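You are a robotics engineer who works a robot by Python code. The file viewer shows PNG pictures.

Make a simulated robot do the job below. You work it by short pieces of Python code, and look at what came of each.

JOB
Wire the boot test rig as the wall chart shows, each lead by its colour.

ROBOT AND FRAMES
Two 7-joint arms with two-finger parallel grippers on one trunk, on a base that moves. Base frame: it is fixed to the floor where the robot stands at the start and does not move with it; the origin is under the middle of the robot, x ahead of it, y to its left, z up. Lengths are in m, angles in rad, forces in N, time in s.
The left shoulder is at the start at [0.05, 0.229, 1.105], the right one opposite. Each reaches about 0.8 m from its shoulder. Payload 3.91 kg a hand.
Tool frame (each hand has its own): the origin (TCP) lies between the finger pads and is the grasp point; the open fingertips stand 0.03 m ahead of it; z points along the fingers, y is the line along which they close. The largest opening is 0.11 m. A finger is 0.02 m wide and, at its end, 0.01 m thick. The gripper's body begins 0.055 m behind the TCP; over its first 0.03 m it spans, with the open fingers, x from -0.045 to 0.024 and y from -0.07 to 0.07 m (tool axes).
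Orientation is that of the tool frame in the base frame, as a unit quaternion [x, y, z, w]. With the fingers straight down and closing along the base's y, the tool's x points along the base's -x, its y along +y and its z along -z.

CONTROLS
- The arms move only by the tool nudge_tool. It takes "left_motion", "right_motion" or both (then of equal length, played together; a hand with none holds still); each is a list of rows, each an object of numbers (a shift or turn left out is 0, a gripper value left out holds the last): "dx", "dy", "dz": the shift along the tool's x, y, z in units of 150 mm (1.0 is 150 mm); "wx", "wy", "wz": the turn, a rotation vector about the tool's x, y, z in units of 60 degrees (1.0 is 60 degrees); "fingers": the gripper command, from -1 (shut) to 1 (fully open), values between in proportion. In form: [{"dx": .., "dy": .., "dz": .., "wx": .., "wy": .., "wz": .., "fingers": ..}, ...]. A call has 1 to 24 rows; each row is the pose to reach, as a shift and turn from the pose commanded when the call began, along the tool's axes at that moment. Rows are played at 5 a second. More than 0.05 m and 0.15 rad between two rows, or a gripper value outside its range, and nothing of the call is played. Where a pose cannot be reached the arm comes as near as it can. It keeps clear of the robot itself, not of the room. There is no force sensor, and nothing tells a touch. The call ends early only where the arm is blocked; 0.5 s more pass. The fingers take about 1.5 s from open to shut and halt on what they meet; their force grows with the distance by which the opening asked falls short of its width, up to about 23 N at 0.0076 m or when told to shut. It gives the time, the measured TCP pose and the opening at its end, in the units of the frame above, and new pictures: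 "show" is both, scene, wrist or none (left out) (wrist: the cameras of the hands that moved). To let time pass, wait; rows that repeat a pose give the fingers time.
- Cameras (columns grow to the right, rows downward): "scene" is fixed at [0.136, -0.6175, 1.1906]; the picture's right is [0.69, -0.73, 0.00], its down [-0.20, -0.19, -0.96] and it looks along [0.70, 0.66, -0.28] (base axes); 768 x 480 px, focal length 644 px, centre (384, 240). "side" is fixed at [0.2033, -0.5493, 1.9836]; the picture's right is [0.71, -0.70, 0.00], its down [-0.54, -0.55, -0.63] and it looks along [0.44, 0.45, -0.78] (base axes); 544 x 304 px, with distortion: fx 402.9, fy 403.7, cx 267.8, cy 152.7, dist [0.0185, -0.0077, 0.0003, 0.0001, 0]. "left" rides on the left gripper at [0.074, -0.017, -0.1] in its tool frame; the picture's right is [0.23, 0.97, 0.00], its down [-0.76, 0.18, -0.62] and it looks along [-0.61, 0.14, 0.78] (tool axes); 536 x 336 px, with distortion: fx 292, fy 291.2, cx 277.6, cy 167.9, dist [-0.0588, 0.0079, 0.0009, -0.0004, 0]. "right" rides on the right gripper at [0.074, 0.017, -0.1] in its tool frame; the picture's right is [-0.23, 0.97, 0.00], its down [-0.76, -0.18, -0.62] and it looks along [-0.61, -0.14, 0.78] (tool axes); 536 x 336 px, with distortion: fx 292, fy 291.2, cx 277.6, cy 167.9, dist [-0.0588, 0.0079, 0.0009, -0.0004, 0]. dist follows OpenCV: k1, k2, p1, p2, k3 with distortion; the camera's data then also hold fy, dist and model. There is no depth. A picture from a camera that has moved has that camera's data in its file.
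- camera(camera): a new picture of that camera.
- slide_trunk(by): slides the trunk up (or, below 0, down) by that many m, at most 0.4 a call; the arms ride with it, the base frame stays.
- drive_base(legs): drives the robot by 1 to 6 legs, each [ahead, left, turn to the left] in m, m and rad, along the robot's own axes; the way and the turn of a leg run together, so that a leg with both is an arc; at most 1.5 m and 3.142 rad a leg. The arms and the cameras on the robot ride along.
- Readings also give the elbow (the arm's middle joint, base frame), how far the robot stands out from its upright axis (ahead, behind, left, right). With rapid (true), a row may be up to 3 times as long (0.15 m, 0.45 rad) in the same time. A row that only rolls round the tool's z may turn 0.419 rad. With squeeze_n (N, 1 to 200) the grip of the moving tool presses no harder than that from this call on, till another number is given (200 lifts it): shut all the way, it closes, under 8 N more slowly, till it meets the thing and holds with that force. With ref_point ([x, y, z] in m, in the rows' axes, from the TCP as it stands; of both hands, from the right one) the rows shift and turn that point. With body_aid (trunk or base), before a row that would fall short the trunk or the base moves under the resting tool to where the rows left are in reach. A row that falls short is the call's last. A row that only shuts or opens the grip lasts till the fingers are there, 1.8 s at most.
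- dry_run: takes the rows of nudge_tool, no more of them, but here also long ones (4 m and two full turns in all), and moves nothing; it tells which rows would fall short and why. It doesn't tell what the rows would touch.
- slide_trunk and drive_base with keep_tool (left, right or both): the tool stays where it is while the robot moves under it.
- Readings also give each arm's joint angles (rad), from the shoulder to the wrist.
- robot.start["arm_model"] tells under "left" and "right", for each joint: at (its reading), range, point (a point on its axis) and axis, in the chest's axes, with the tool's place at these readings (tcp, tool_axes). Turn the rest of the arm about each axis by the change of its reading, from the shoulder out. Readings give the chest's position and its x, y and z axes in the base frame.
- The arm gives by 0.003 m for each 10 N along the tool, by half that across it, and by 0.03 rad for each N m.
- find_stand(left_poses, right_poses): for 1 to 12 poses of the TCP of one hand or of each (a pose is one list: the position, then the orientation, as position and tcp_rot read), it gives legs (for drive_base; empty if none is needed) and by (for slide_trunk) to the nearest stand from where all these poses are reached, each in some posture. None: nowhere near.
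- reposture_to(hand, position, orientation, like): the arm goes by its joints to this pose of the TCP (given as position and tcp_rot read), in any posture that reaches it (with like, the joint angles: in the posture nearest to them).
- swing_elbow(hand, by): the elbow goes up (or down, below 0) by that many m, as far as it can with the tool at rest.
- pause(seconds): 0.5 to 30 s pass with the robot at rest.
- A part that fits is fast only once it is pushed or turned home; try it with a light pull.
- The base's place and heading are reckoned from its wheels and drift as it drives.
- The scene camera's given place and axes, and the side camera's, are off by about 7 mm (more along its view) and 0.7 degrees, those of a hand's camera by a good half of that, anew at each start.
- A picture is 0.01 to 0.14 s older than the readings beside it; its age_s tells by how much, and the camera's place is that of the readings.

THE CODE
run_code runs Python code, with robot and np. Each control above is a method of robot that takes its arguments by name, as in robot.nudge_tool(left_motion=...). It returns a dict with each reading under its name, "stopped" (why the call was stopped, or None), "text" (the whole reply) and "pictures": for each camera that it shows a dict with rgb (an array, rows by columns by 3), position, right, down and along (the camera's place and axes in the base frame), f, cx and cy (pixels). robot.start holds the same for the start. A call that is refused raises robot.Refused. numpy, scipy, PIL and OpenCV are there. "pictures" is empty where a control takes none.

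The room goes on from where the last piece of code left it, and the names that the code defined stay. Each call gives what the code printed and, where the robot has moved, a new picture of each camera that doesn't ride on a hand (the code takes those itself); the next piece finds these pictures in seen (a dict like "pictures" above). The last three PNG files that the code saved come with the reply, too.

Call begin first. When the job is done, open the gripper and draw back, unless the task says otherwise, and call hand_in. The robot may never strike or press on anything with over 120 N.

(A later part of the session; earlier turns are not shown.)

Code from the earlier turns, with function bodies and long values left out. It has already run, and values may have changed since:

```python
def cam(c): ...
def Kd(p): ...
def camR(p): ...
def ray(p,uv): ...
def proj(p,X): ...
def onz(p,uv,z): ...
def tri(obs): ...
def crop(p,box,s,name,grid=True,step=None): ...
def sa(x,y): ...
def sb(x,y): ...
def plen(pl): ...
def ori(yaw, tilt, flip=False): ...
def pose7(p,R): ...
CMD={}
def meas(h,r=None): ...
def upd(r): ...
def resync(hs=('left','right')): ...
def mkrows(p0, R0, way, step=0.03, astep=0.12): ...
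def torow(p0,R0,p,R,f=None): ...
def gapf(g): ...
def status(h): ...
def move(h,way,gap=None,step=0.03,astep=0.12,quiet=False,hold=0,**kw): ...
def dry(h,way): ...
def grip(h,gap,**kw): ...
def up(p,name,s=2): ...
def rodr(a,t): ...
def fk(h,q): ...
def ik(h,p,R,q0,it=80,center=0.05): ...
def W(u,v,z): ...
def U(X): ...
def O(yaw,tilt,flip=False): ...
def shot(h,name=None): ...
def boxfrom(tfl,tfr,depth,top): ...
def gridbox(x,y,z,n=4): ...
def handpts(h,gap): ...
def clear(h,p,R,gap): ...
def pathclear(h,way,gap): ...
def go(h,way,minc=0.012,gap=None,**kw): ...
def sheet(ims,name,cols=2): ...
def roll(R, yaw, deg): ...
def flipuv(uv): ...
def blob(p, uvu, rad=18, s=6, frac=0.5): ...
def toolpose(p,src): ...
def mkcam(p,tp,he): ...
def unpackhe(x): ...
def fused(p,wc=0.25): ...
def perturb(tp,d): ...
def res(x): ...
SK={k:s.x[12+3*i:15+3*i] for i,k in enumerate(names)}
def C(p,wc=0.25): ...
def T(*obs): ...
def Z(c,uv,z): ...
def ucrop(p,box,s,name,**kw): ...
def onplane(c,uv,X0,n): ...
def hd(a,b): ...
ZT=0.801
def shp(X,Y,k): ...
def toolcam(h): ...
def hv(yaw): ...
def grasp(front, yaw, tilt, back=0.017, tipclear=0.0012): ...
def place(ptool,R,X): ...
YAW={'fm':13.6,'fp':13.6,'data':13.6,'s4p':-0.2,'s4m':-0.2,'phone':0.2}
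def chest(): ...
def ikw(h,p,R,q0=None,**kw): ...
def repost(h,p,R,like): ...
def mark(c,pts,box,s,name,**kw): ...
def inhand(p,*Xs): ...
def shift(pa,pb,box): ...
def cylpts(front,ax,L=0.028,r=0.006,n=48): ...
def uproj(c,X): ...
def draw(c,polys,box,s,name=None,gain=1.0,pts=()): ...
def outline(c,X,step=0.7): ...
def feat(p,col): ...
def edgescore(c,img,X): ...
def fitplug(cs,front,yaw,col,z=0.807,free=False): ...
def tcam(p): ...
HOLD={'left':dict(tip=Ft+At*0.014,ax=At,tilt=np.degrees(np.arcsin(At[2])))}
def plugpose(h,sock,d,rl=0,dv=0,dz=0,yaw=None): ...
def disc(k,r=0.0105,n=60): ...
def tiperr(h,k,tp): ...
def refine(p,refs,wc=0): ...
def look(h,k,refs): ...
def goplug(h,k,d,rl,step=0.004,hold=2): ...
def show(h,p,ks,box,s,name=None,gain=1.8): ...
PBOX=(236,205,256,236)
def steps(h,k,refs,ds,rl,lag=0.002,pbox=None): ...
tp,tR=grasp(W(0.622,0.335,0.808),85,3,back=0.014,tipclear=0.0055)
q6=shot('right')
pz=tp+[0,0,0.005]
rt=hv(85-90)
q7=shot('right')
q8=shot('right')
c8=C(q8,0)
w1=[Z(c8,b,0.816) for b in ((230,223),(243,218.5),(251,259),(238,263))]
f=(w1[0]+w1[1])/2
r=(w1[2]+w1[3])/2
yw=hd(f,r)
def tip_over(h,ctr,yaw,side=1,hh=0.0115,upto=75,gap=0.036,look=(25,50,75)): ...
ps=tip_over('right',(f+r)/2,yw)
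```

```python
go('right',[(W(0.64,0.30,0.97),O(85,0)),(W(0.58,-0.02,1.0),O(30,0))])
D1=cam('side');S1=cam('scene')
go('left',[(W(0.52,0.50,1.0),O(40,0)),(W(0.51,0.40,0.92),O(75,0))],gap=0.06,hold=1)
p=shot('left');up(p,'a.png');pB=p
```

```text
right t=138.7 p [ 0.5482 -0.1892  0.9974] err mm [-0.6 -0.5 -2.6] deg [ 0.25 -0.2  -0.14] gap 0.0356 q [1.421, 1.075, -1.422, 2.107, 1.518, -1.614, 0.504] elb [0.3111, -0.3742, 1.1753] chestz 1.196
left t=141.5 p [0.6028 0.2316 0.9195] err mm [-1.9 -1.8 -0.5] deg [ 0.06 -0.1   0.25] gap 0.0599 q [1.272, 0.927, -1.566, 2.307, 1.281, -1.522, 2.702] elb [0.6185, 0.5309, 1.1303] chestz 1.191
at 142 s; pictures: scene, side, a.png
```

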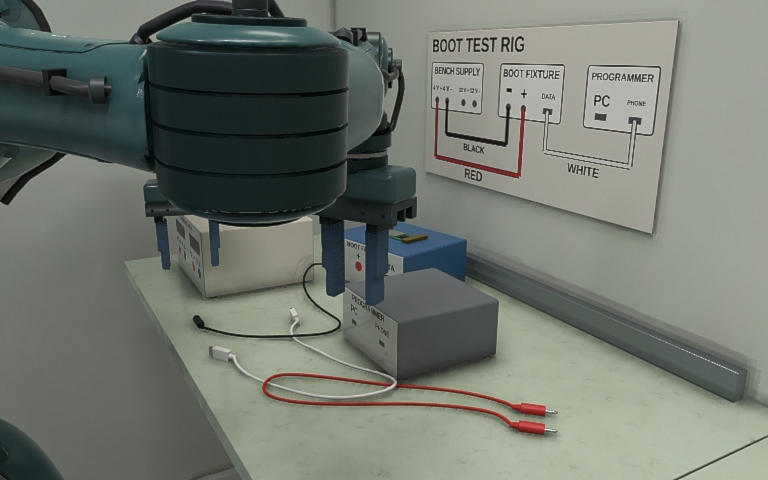

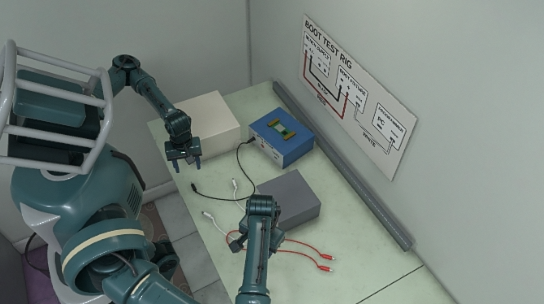

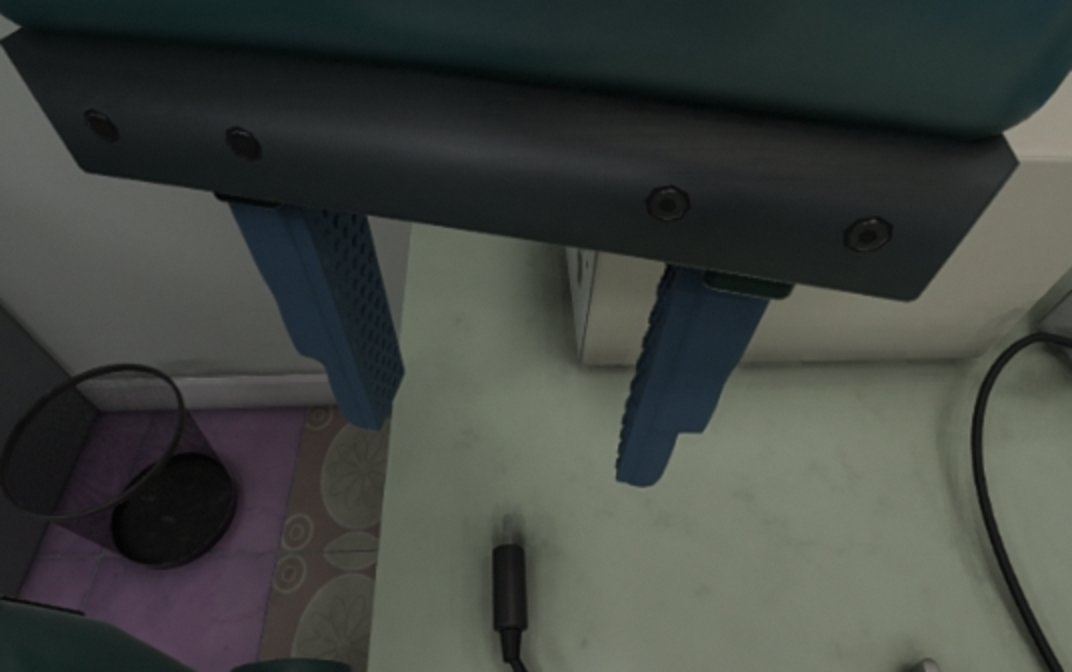

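```python
cB=C(pB,0);f=Z(cB,(254,274.5),0.807);r=Z(cB,(255.5,313),0.807)
F,y,sc=fitplug([cB],f,hd(f,r),'black');print(U(F),y,sc)
draw(cB,cylpts(F,hv(y)),(220,245,290,335),8,'a.png',gain=2)
gp,gR=grasp(F,y,10,back=0.018,tipclear=-0.001)
print(clear('left',gp,gR,0.03));print(ikw('left',gp,gR)[:3])
print(dry('left',[(gp+[0,0,0.04],gR),(gp,gR)]))
tipT=gR.T@(F+hv(y)*0.014-gp)
for d in (-0.03,0.014):
    pp,R=place(tipT,O(0,10),SK['s4m']+hv(0)*d);print(clear('left',pp,R,0.02),ikw('left',pp,R)[:3])
```

```text
[0.5102 0.3928 0.807 ] 90.2208318753355 34.593894958496094
{'fing': (-0.001, 'table'), 'body': (0.0733, 'sup'), 'cam': (0.094, 'table')}
(array([ 0.5162,  0.566 , -1.0355,  2.0984,  0.6797, -1.9747,  2.7307]), np.float64(2.388293871568949e-16), np.float64(0.03244239986574837))
every row is in reach
{'fing': (0.0322, 'table'), 'body': (0.0323, 'sup'), 'cam': (0.1272, 'table')} (array([ 0.4296,  1.7182, -1.074 ,  2.2478,  1.1048, -0.8617,  0.7525]), np.float64(1.8866737330595106e-16), np.float64(0.2654387340944768))
{'fing': (0.0073, 'sup'), 'body': (0.0055, 'sup'), 'cam': (0.0979, 'sup')} (array([ 0.5274,  1.5794, -1.0427,  2.1277,  1.1671, -0.995 ,  0.6715]), np.float64(3.2151473919113127e-16), np.float64(0.38558747286910844))
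at 142 s; pictures: scene, side, a.png
```

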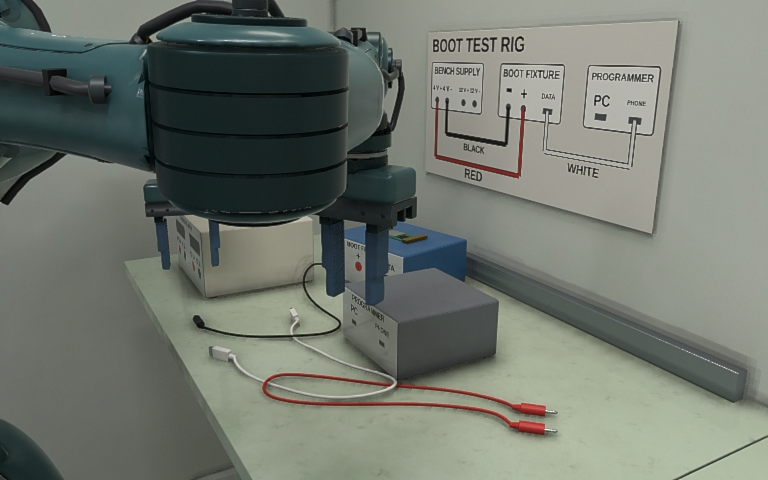

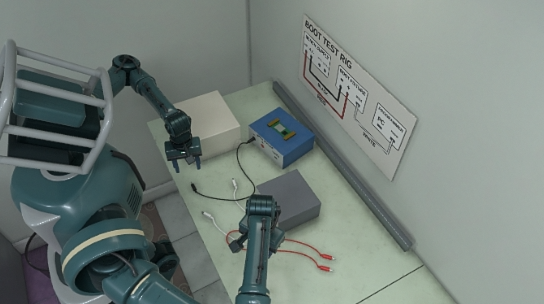

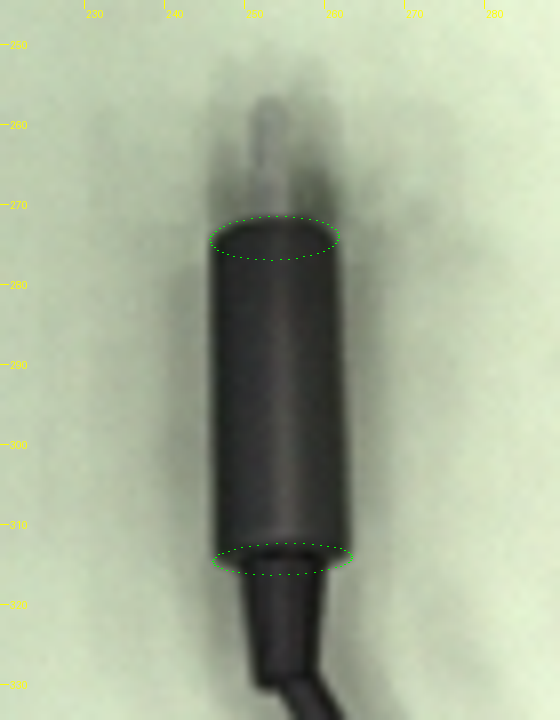

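```python
def pick_banana(h,F,y,col,tilt=10,back=0.018,gap=0.03,lift=0.03):
    gp,gR=grasp(F,y,tilt,back=back,tipclear=0.001)
    if not go(h,[(gp+[0,0,0.05],gR),(gp+[0,0,0.015],gR)],gap=gap,hold=1,minc=0.008,step=0.02): return None
    p=shot(h);F,y,sc=fitplug([C(p,0)],F,y,col);print('refit',U(F),y,sc)
    err=fused(p,0)[0]-CMD[h][0]
    gp,gR=grasp(F,y,tilt,back=back,tipclear=0.001);gp=gp-err
    move(h,[(gp,gR)],step=0.005,hold=1,quiet=True);prev=shot(h)
    for k in range(5):
        gp=gp-[0,0,0.001];move(h,[(gp,gR)],hold=1,quiet=True);p=shot(h)
        sh=shift(prev,p,(236,170,276,245));prev=p;z=fused(p,0)[0][2]
        low=z-0.029*np.cos(np.radians(tilt))-0.0095*np.sin(np.radians(tilt))-ZT
        print('  down',k,sh,'corner height mm %.1f'%(low*1000))
        if (sh[1]>-0.55 and low<0.0008) or low<-0.0008: break
    gp=gp+[0,0,0.0007];move(h,[(gp,gR)],quiet=True)
    pa=shot(h);F,y,sc=fitplug([C(pa,0)],F,y,col);t,R=fused(pa,0);Ft=R.T@(F-t);At=R.T@hv(y);print('in hand',Ft,At,sc)
    grip(h,0.0);upd(robot.pause(seconds=0.5));pb=shot(h)
    move(h,[(gp+[0,0,lift],gR)],step=0.008,hold=1);pc=shot(h)
    Ft[1]=-0.0002 if h=='left' else -0.0005;At[1]=0;At/=np.linalg.norm(At)
    HOLD[h]=dict(tip=Ft+At*0.014,ax=At,tilt=np.degrees(np.arcsin(At[2])))
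    bx=(222,150,292,255)
    sheet([draw(C(pa,0),cylpts(F,hv(y)),bx,7,gain=1.8),draw(tcam(pc),cylpts(Ft,At),bx,7,gain=1.8)],'a.png')
    return pa,pb,pc
pa,pb,pc=pick_banana('left',F,y,'black')
```

```text
left t=142.9 p [0.5953 0.2051 0.8483] err mm [-1.   0.3  0. ] deg [ 0.    0.   -0.03] gap 0.0298 q [0.89, 0.668, -1.412, 2.128, 0.948, -1.782, 2.974] elb [0.6082, 0.4746, 1.0334] chestz 1.1939
refit [0.5096 0.3934 0.807 ] 90.59247518669521 24.69925308227539
  down 0 [-0.5  -0.72] corner height mm 1.8
  down 1 [-1.54 -2.43] corner height mm 1.3
  down 2 [ 0.28 -0.41] corner height mm 1.2
  down 3 [-0.05 -0.06] corner height mm 1.1
  down 4 [-0. -0.] corner height mm 1.1
in hand [-0.0192  0.0019  0.0291] [-0.9847 -0.0061  0.1741] 18.461856842041016
left t=147.9 p [0.5973 0.2035 0.8317] err mm [-0.3 -2.5  3.2] deg [-0.07  0.06 -0.08] gap 0.0109 q [0.864, 0.665, -1.428, 2.086, 0.913, -1.742, 2.957] elb [0.604, 0.4715, 1.0305] chestz 1.1939
left t=149.7 p [0.5975 0.2062 0.8589] err mm [-0.1  0.2  0.4] deg [-0.   -0.04  0.07] gap 0.0109 q [0.895, 0.675, -1.382, 2.142, 0.97, -1.806, 2.974] elb [0.6097, 0.4744, 1.0391] chestz 1.1939
at 150 s; pictures: scene, side, a.png
```

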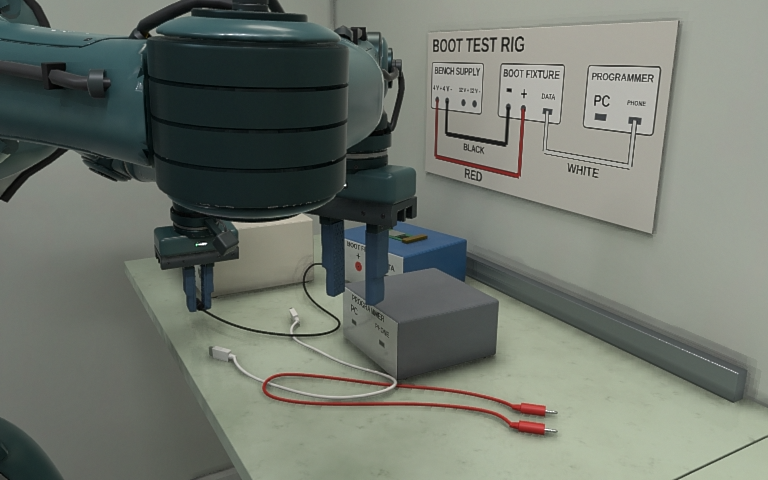

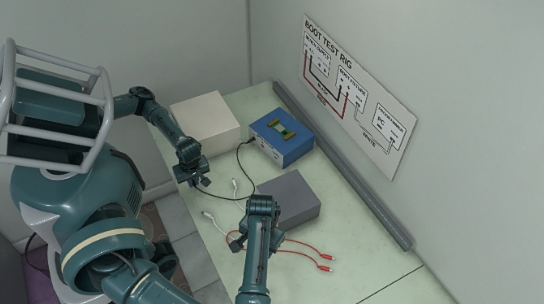

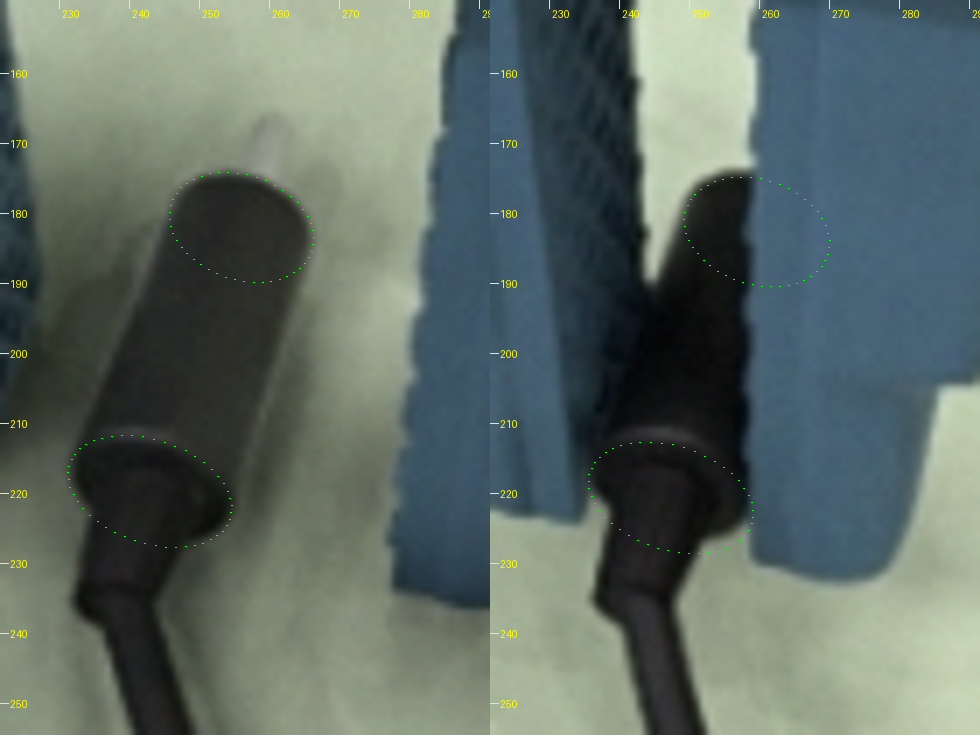

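```python
At=HOLD['left']['ax'];Ft=np.array([-0.0188,-0.0002,0.0276]);HOLD['left']['tip']=Ft+0.014*At
P0=pc
go('left',[(W(0.52,0.385,0.96),O(70,10)),(W(0.51,0.42,1.02),O(40,10))],step=0.02,astep=0.1,hold=1)
p=shot('left');up(p,'a.png');print(shift(pc,p,PBOX))
```

```text
left t=152.6 p [0.6108 0.2529 1.0206] err mm [0.3 0.4 0.6] deg [-0.2   0.01  0.37] gap 0.0109 q [1.414, 0.944, -1.339, 2.435, 1.445, -1.806, 2.157] elb [0.6216, 0.5374, 1.1671] chestz 1.1925
[ 0.07 -0.08]
at 153 s; pictures: scene, side, a.png
```

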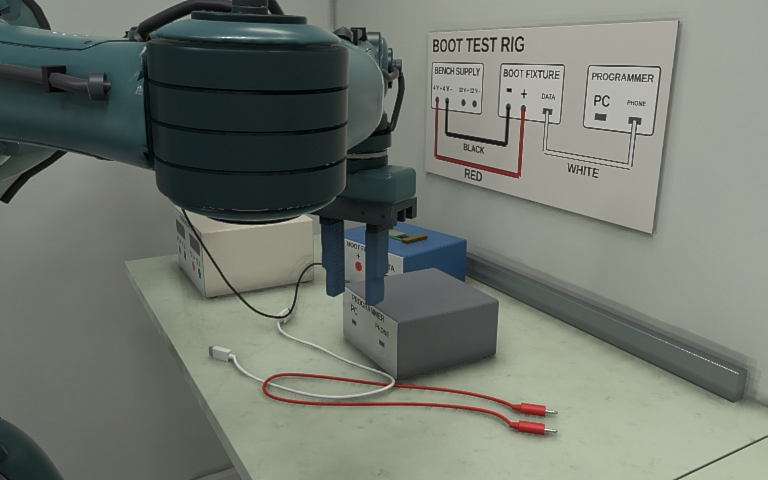

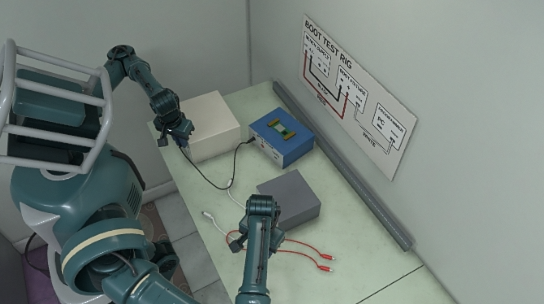

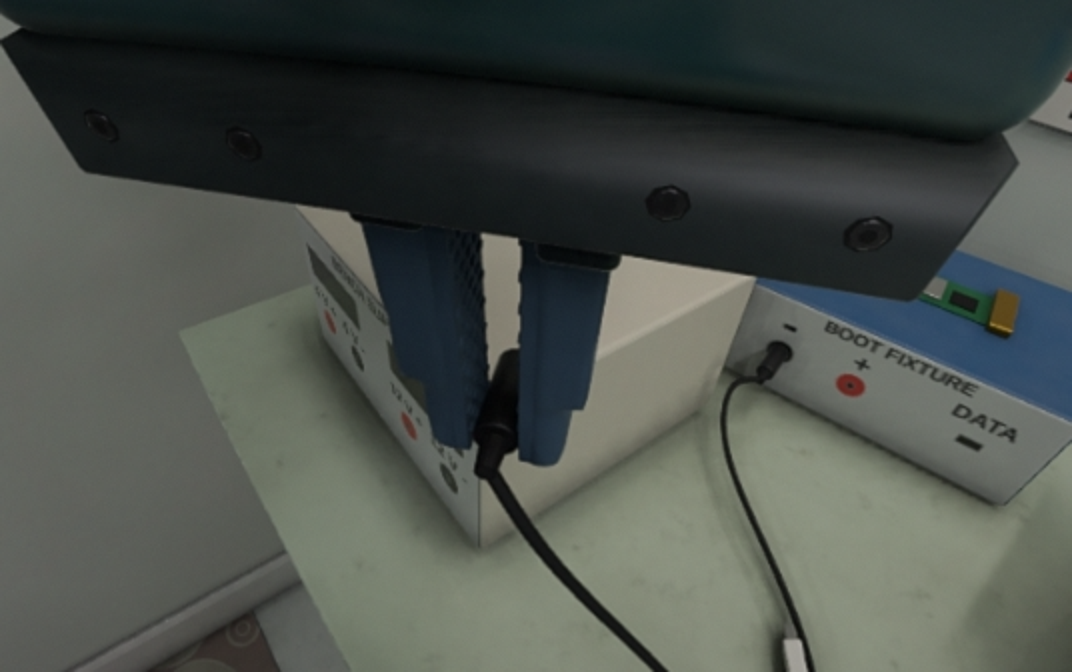

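```python
ok=go('left',[(W(0.51,0.44,1.08),O(30,3)),(W(0.50,0.52,1.06),O(15,3))],step=0.015,astep=0.1,hold=2)
S1=cam('scene');D1=cam('side');crop(S1,(150,190,420,400),4,'a.png');crop(D1,(160,100,300,250),6,'b.png')
```

```text
left t=156.5 p [0.6278 0.348  1.0602] err mm [-2.4 -3.1  0.2] deg [ 0.04 -0.21  0.17] gap 0.011 q [1.356, 1.388, -1.124, 2.398, 1.665, -1.742, 1.271] elb [0.5189, 0.6295, 1.1924] chestz 1.1981
at 157 s; pictures: scene, side, a.png, b.png
```

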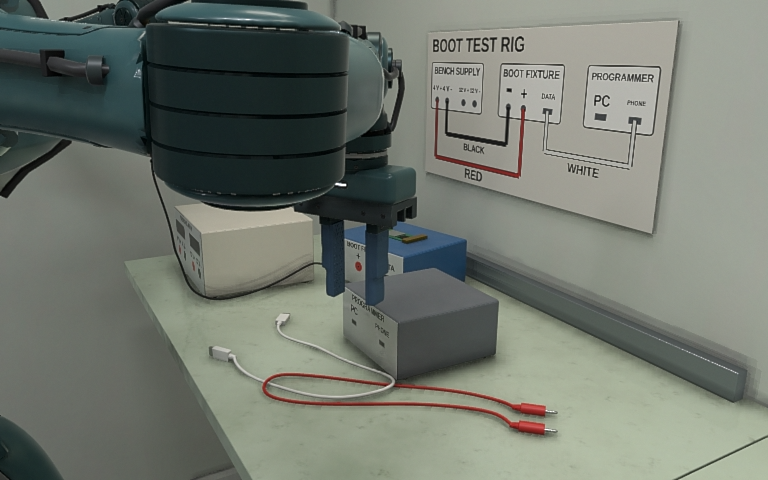

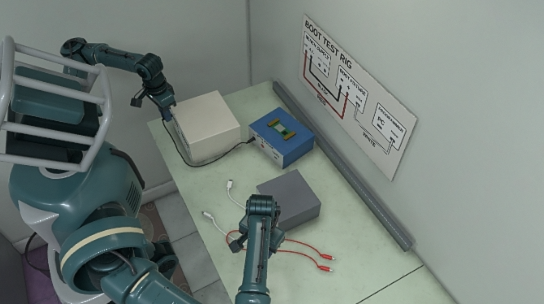

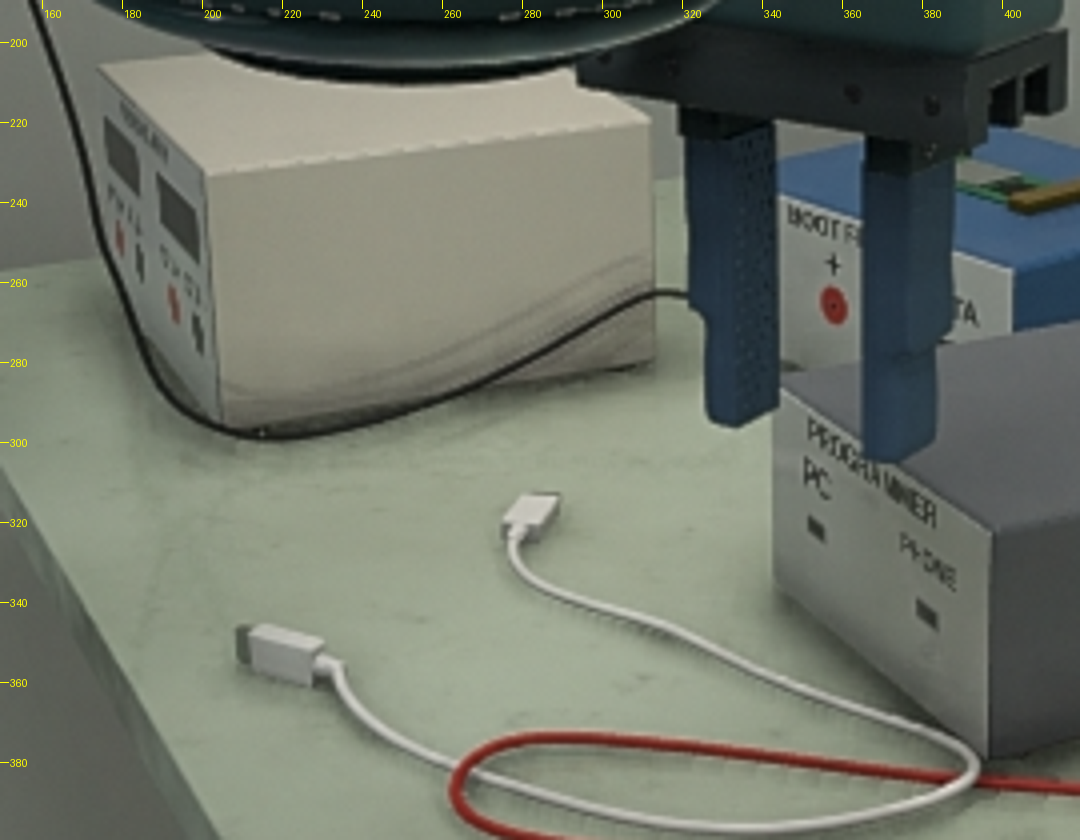

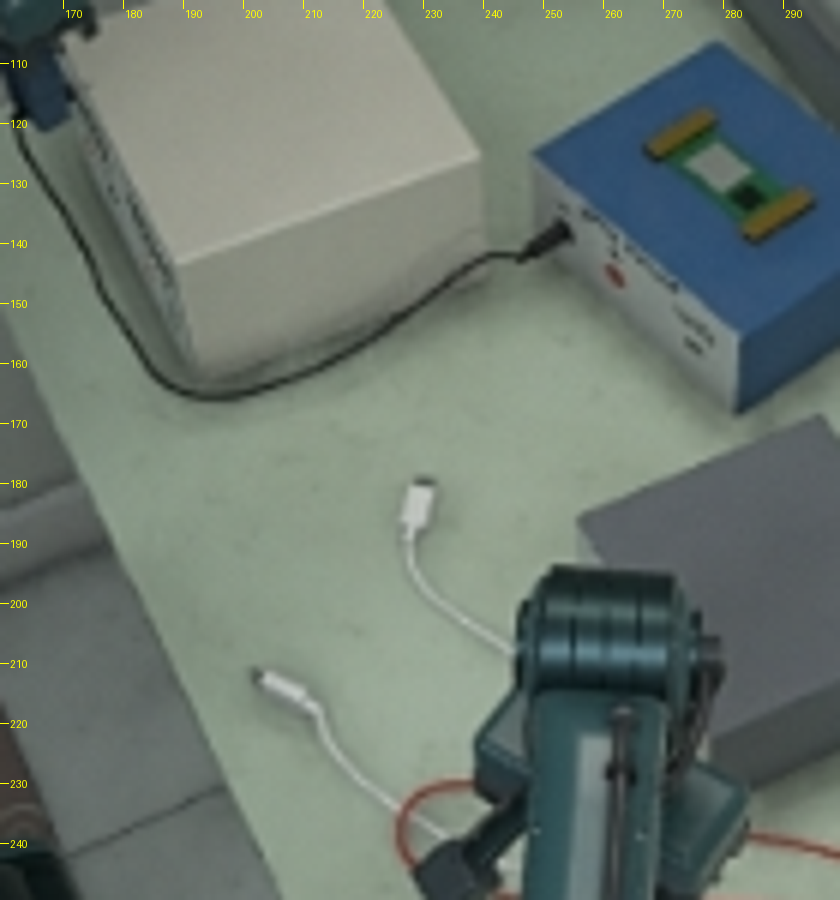

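```python
OFF=np.zeros(3)
way=[plugpose('left','s4m',-0.03,0,-0.02,0.10),plugpose('left','s4m',-0.025,0,0,0.01),plugpose('left','s4m',-0.008,0)]
print(pathclear('left',way,0.012))
go('left',way,step=0.02,astep=0.1,hold=2,minc=0.006)
p,e=look('left','s4m',[]);print(shift(pc,p,PBOX))
show('left',p,['s4m','s4p','s12p'],(140,110,440,250),4.2,'a.png');
```

```text
{'fing': (0.0303, 'sup'), 'body': (0.0128, 'sup'), 'cam': (0.1207, 'sup')}
left t=160.3 p [0.6606 0.4503 0.8648] err mm [-0.1 -0.2  0.7] deg [ 0.06 -0.2   0.35] gap 0.011 q [0.93, 1.63, -1.513, 2.182, 1.11, -0.941, 0.707] elb [0.4573, 0.658, 1.1965] chestz 1.198
  tip(mm: depth,left,up) [-8.01 -0.33  0.96] ang [0.3 0.2] visual corr [0. 0. 0.] gap 0.011
[ 0.16 -0.46]
Traceback (most recent call last):
  File "code51", line 7, in <module>
    show('left',p,['s4m','s4p','s12p'],(140,110,440,250),4.2,'a.png');
    ~~~~^^^^^^^^^^^^^^^^^^^^^^^^^^^^^^^^^^^^^^^^^^^^^^^^^^^^^^^^^^^^^
  File "code31", line 26, in show
    return draw(mkcam(p,p['tp'],HE[h]),[disc(k,0.0088) for k in ks]+list(cylpts(t+R@(H['tip']-0.014*H['ax']),R@H['ax'])),box,s,name,gain=gain,pts=[SK[ks[0]],t+R@H['tip']])
                                        ~~~~^^^^^^^^^^
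  File "code30", line 3, in disc
    t=np.linspace(0,2*np.pi,n,endpoint=False);return SK[k]+r*(np.outer(np.cos(t),hv(YAW[k]+90))+np.outer(np.sin(t),[0,0,1]))
                                                                                    ~~~^^^
KeyError: 's12p'
at 160 s; pictures: scene, side
```

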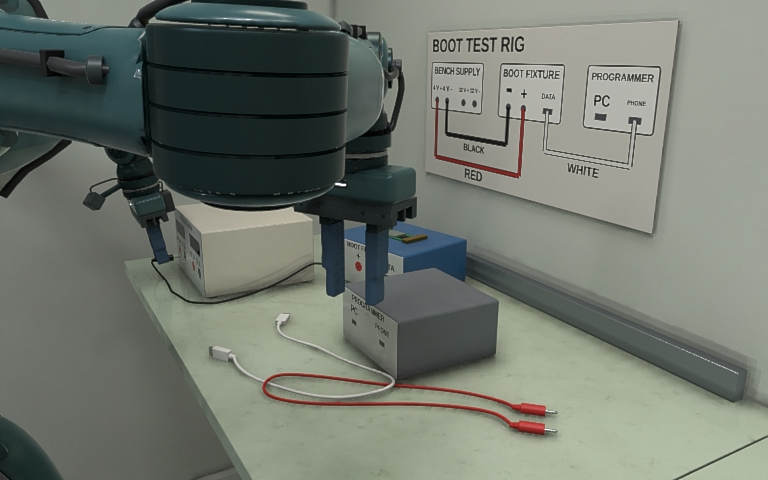

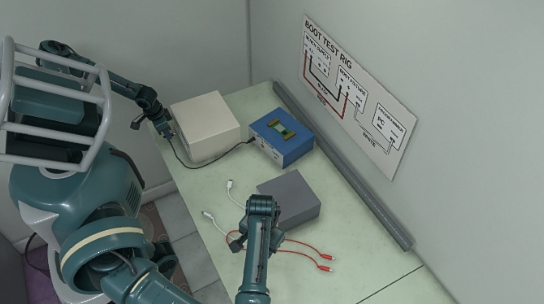

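```python
YAW['s12p']=-0.2;YAW['pc']=0.2
show('left',p,['s4m','s4p','s12p'],(160,110,440,250),4.6,'a.png');
show('left',p,['s4m','s4p','s12p'],(225,140,290,245),9,'b.png');
```

```text
at 160 s; pictures: a.png, b.png
```

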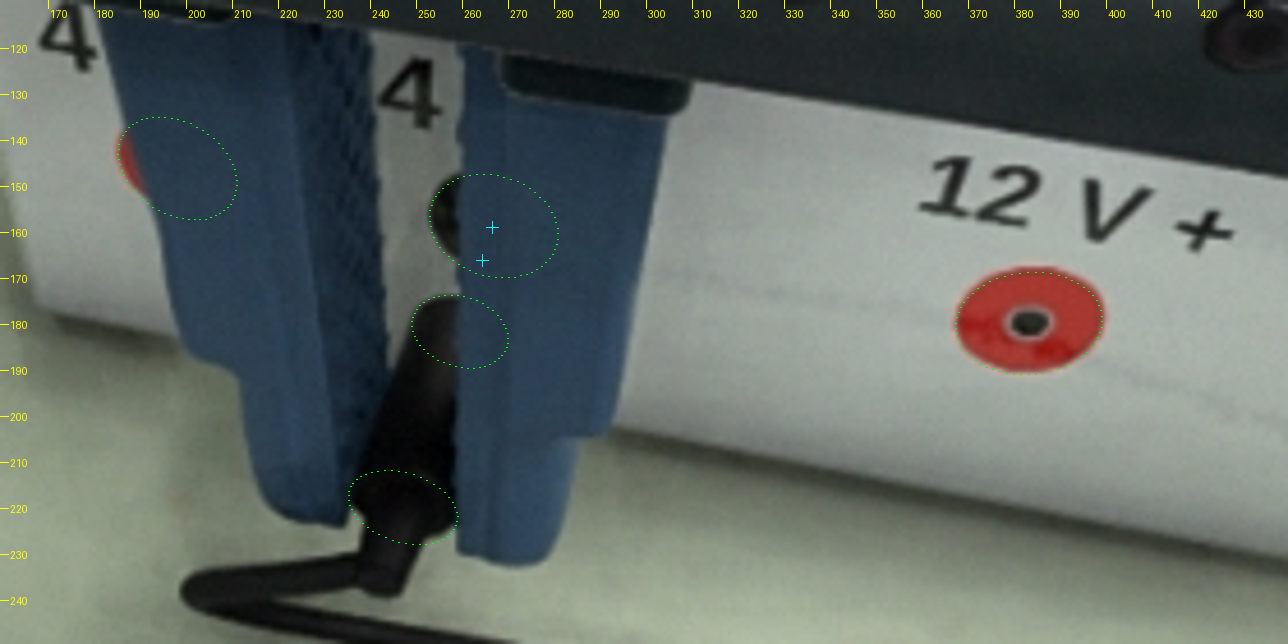

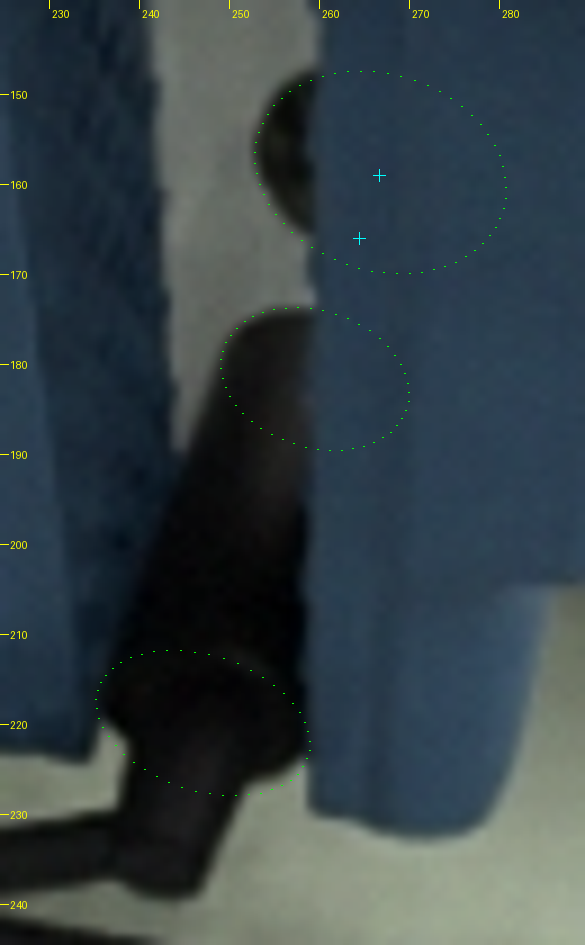

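```python
def align(h,k,refs,rl,d=-0.002,n=3):
    global OFF,P0
    p,e=look(h,k,refs);cur=tiperr(h,k,CMD[h])[0]/1000;OFF=cur-e
    for it in range(n):
        goplug(h,k,d,rl);p,e=look(h,k,refs)
        if np.abs(e[1:]).max()<0.00035 or it==n-1: break
        OFF[1:]-=e[1:]*0.6
    P0=p;return p,e
p,e=align('left','s4m',['s12p'],0)
p,e=steps('left','s4m',['s12p'],[0.0,0.002,0.004,0.006,0.008],0,lag=0.0025)
show('left',p,['s4m','s4p','s12p'],(160,110,440,250),4.6,'a.png');
```

```text
tip(mm: depth,left,up) [-8.42 -0.16  0.39] ang [0.3 0.2] visual corr [-0.4   0.17 -0.56] gap 0.011
  tip(mm: depth,left,up) [-1.34 -0.03  0.24] ang [0.3 0.2] visual corr [0.18 0.32 0.07] gap 0.011
d 0.0  tip(mm: depth,left,up) [-0.06  0.5   0.  ] ang [0.4 0.2] visual corr [ 0.28 -0.31  0.46] gap 0.011
     slip px [-0.    0.05]
d 2.0  tip(mm: depth,left,up) [ 1.37 -0.14 -0.43] ang [0.3 0.2] visual corr [-0.59  0.51 -0.89] gap 0.011
     slip px [-0.    0.01]
d 4.0  tip(mm: depth,left,up) [ 3.68 -0.34  0.08] ang [0.2 0. ] visual corr [-0.1   0.31 -0.24] gap 0.011
     slip px [-0.03  0.11]
d 6.0  tip(mm: depth,left,up) [ 5.67 -0.08  0.58] ang [0.1 0.1] visual corr [ 0.01 -0.07  0.04] gap 0.011
     slip px [-0.03  0.1 ]
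d 8.0  tip(mm: depth,left,up) [ 6.3  -0.11  0.68] ang [0.3 0. ] visual corr [-0.41  0.29 -0.56] gap 0.011
     slip px [-0.06  0.1 ]
at 164 s; pictures: scene, side, a.png
```

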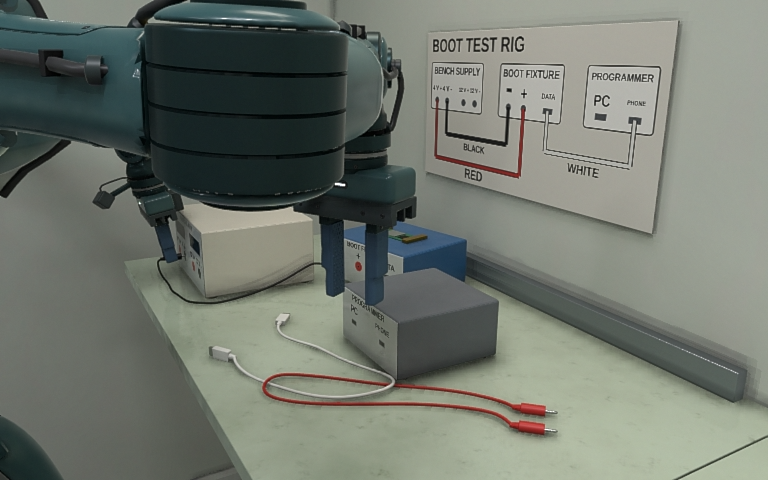

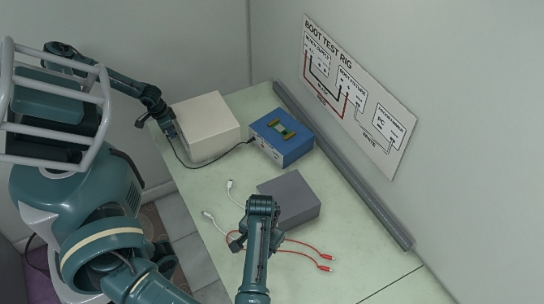

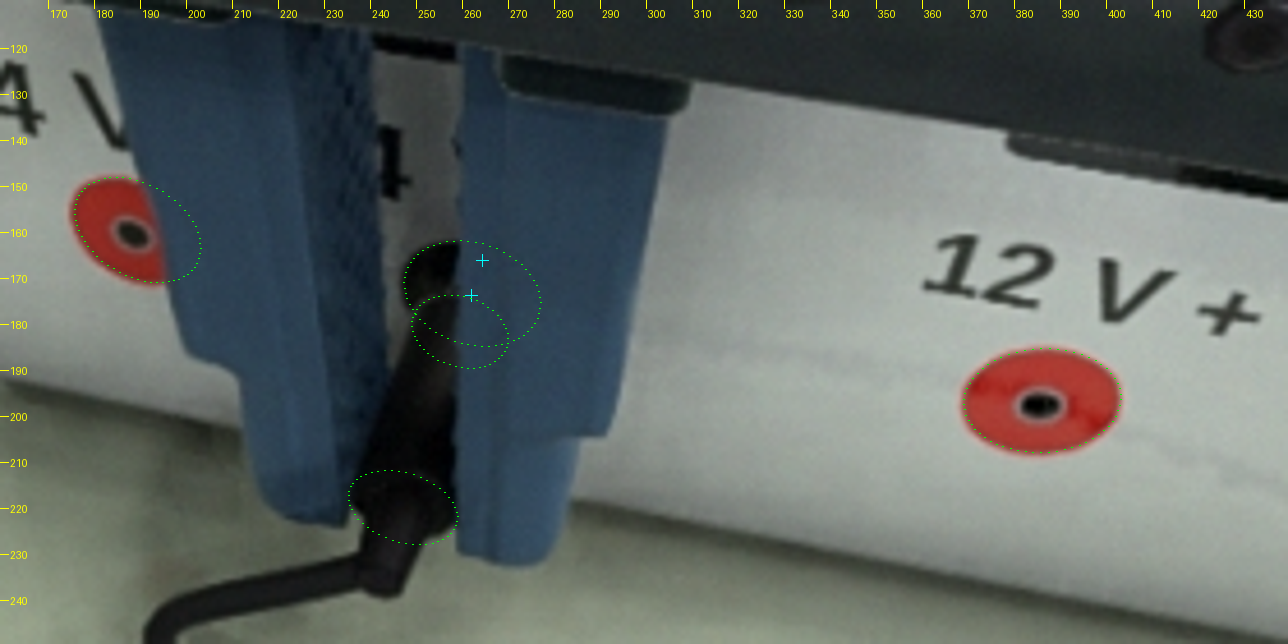

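```python
p,e=steps('left','s4m',['s12p'],[0.010,0.012,0.014,0.0155,0.017,0.0185],0,lag=0.0065)
show('left',p,['s4m','s4p','s12p'],(160,110,440,250),4.6,'a.png');
crop(cam('scene'),(120,180,230,300),8,'b.png')
```

```text
d 10.0  tip(mm: depth,left,up) [ 8.   -0.43 -0.12] ang [ 0.2 -0.1] visual corr [-0.16 -0.58  0.08] gap 0.011
     slip px [-0.04  0.13]
d 12.0  tip(mm: depth,left,up) [ 8.68 -0.36 -0.04] ang [ 0.3 -0.3] visual corr [-0.03  0.63 -0.31] gap 0.011
     slip px [0.03 0.15]
d 14.0  tip(mm: depth,left,up) [ 9.03 -0.2   0.28] ang [ 0.4 -0.5] visual corr [-0.03  0.39 -0.2 ] gap 0.011
     slip px [0.1  0.23]
d 15.5  tip(mm: depth,left,up) [11.79 -0.16  0.39] ang [ 0.3 -0.4] visual corr [-0.22  0.75 -0.55] gap 0.011
     slip px [0.1  0.27]
d 17.0  tip(mm: depth,left,up) [13.36 -0.32 -0.02] ang [ 0.3 -0.3] visual corr [-0.34 -0.09 -0.3 ] gap 0.011
     slip px [0.11 0.29]
d 18.5  tip(mm: depth,left,up) [13.53 -0.36 -0.29] ang [ 0.3 -0.7] visual corr [-0.59  0.23 -0.69] gap 0.011
     slip px [0.09 0.36]
at 167 s; pictures: scene, side, a.png, b.png
```

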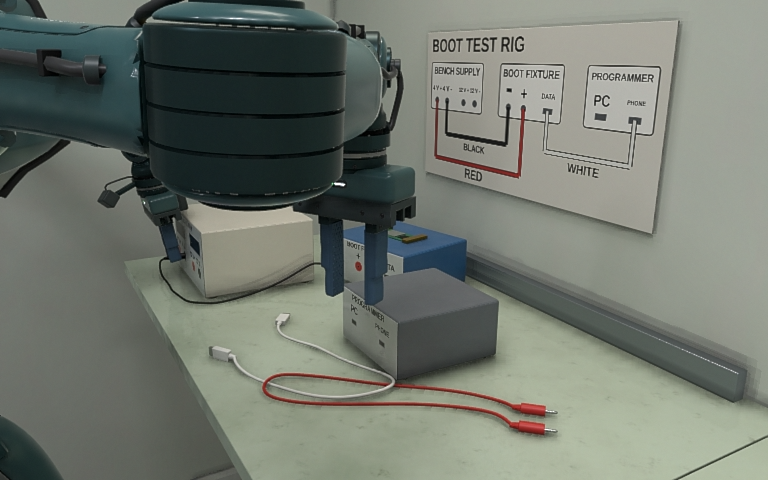

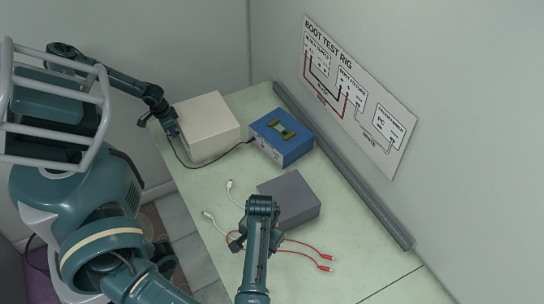

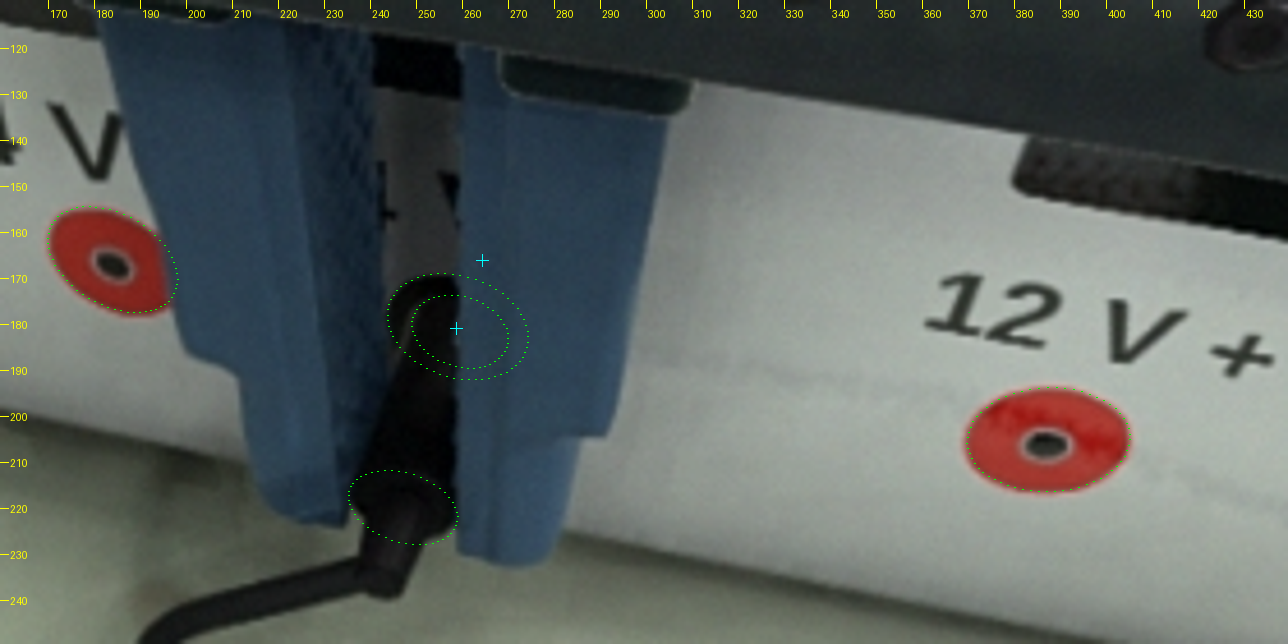

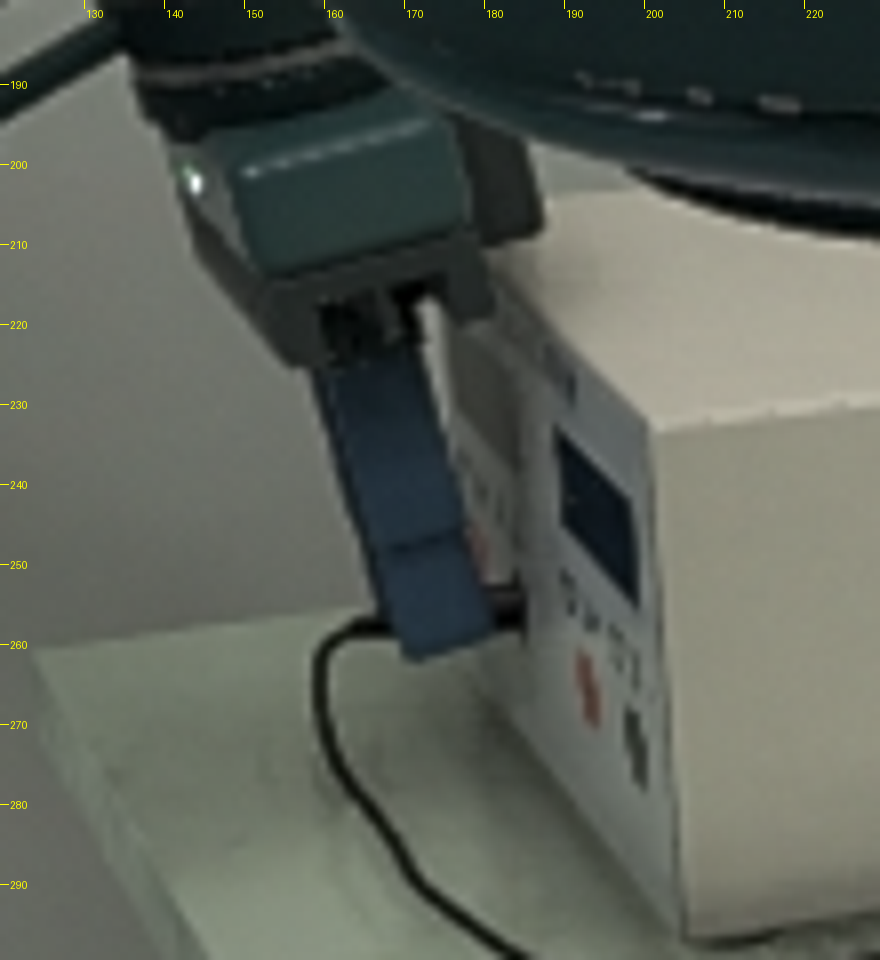

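```python
p,e=steps('left','s4m',['s12p'],[0.014,0.011,0.0135],0,lag=0.01)
def release(h,yaw,gap=0.02):
    grip(h,gap);t,R=CMD[h]
    move(h,[(t-R[:,2]*0.03,R),(t-R[:,2]*0.06-hv(yaw)*0.01,R)],step=0.01)
release('left',0)
go('left',[(W(0.50,0.62,1.0),O(0,5))],gap=0.06,minc=0.005)
go('right',[(W(0.70,-0.02,0.97),O(0,0)),(W(0.725,-0.06,0.92),O(-40,0))],gap=0.08,hold=1)
q1=shot('right','a.png')
go('right',[(W(0.57,0.13,0.99),O(20,-10))],hold=1)
q2=shot('right','b.png')
```

```text
d 14.0  tip(mm: depth,left,up) [13.42 -0.34 -0.18] ang [ 0.3 -0.2] visual corr [-0.46  0.39 -0.64] gap 0.011
     slip px [0.13 0.26]
d 11.0  tip(mm: depth,left,up) [13.34 -0.3   0.03] ang [0.1 0.4] visual corr [-0.5  -0.02 -0.51] gap 0.011
     slip px [0.09 0.29]
d 13.5  tip(mm: depth,left,up) [13.21 -0.23  0.01] ang [0.2 0.1] visual corr [-0.45 -0.39 -0.29] gap 0.011
     slip px [0.12 0.33]
left t=170.1 p [0.6814 0.4425 0.8635] err mm [-0.3 -1.6 -0.2] deg [ 0.08 -0.08  0.35] gap 0.0199 q [0.941, 1.566, -1.48, 2.117, 1.143, -0.977, 0.684] elb [0.4703, 0.6503, 1.1868] chestz 1.1989
left t=171.9 p [0.6618 0.4502 0.9237] err mm [-0.4  0.   0.9] deg [ 0.08 -0.08  0.35] gap 0.0199 q [0.998, 1.716, -1.386, 2.262, 1.272, -1.08, 0.63] elb [0.4342, 0.6644, 1.2156] chestz 1.1989
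left t=173.0 p [0.6596 0.4444 0.9999] err mm [ 0.2 -2.3 -0.1] deg [ 0.02 -0.22  0.08] gap 0.0602 q [1.136, 1.721, -1.19, 2.279, 1.538, -1.415, 0.576] elb [0.4317, 0.6615, 1.2147] chestz 1.1959
right t=175.7 p [ 0.6766 -0.2701  0.9196] err mm [ 0.8 -0.8 -0.4] deg [ 0.1  -0.05 -0.13] gap 0.0799 q [1.332, 0.794, -1.475, 1.395, 1.419, -1.466, 1.3] elb [0.3843, -0.3406, 1.1445] chestz 1.1965
right t=178.0 p [ 0.5838 -0.0431  0.9895] err mm [ 0.7 -0.8 -0.5] deg [ 0.04 -0.13  0.1 ] gap 0.0799 q [1.412, 0.536, -1.459, 1.895, 1.599, -1.733, 1.014] elb [0.4518, -0.2912, 1.1577] chestz 1.1991
at 178 s; pictures: scene, side, a.png, b.png
```

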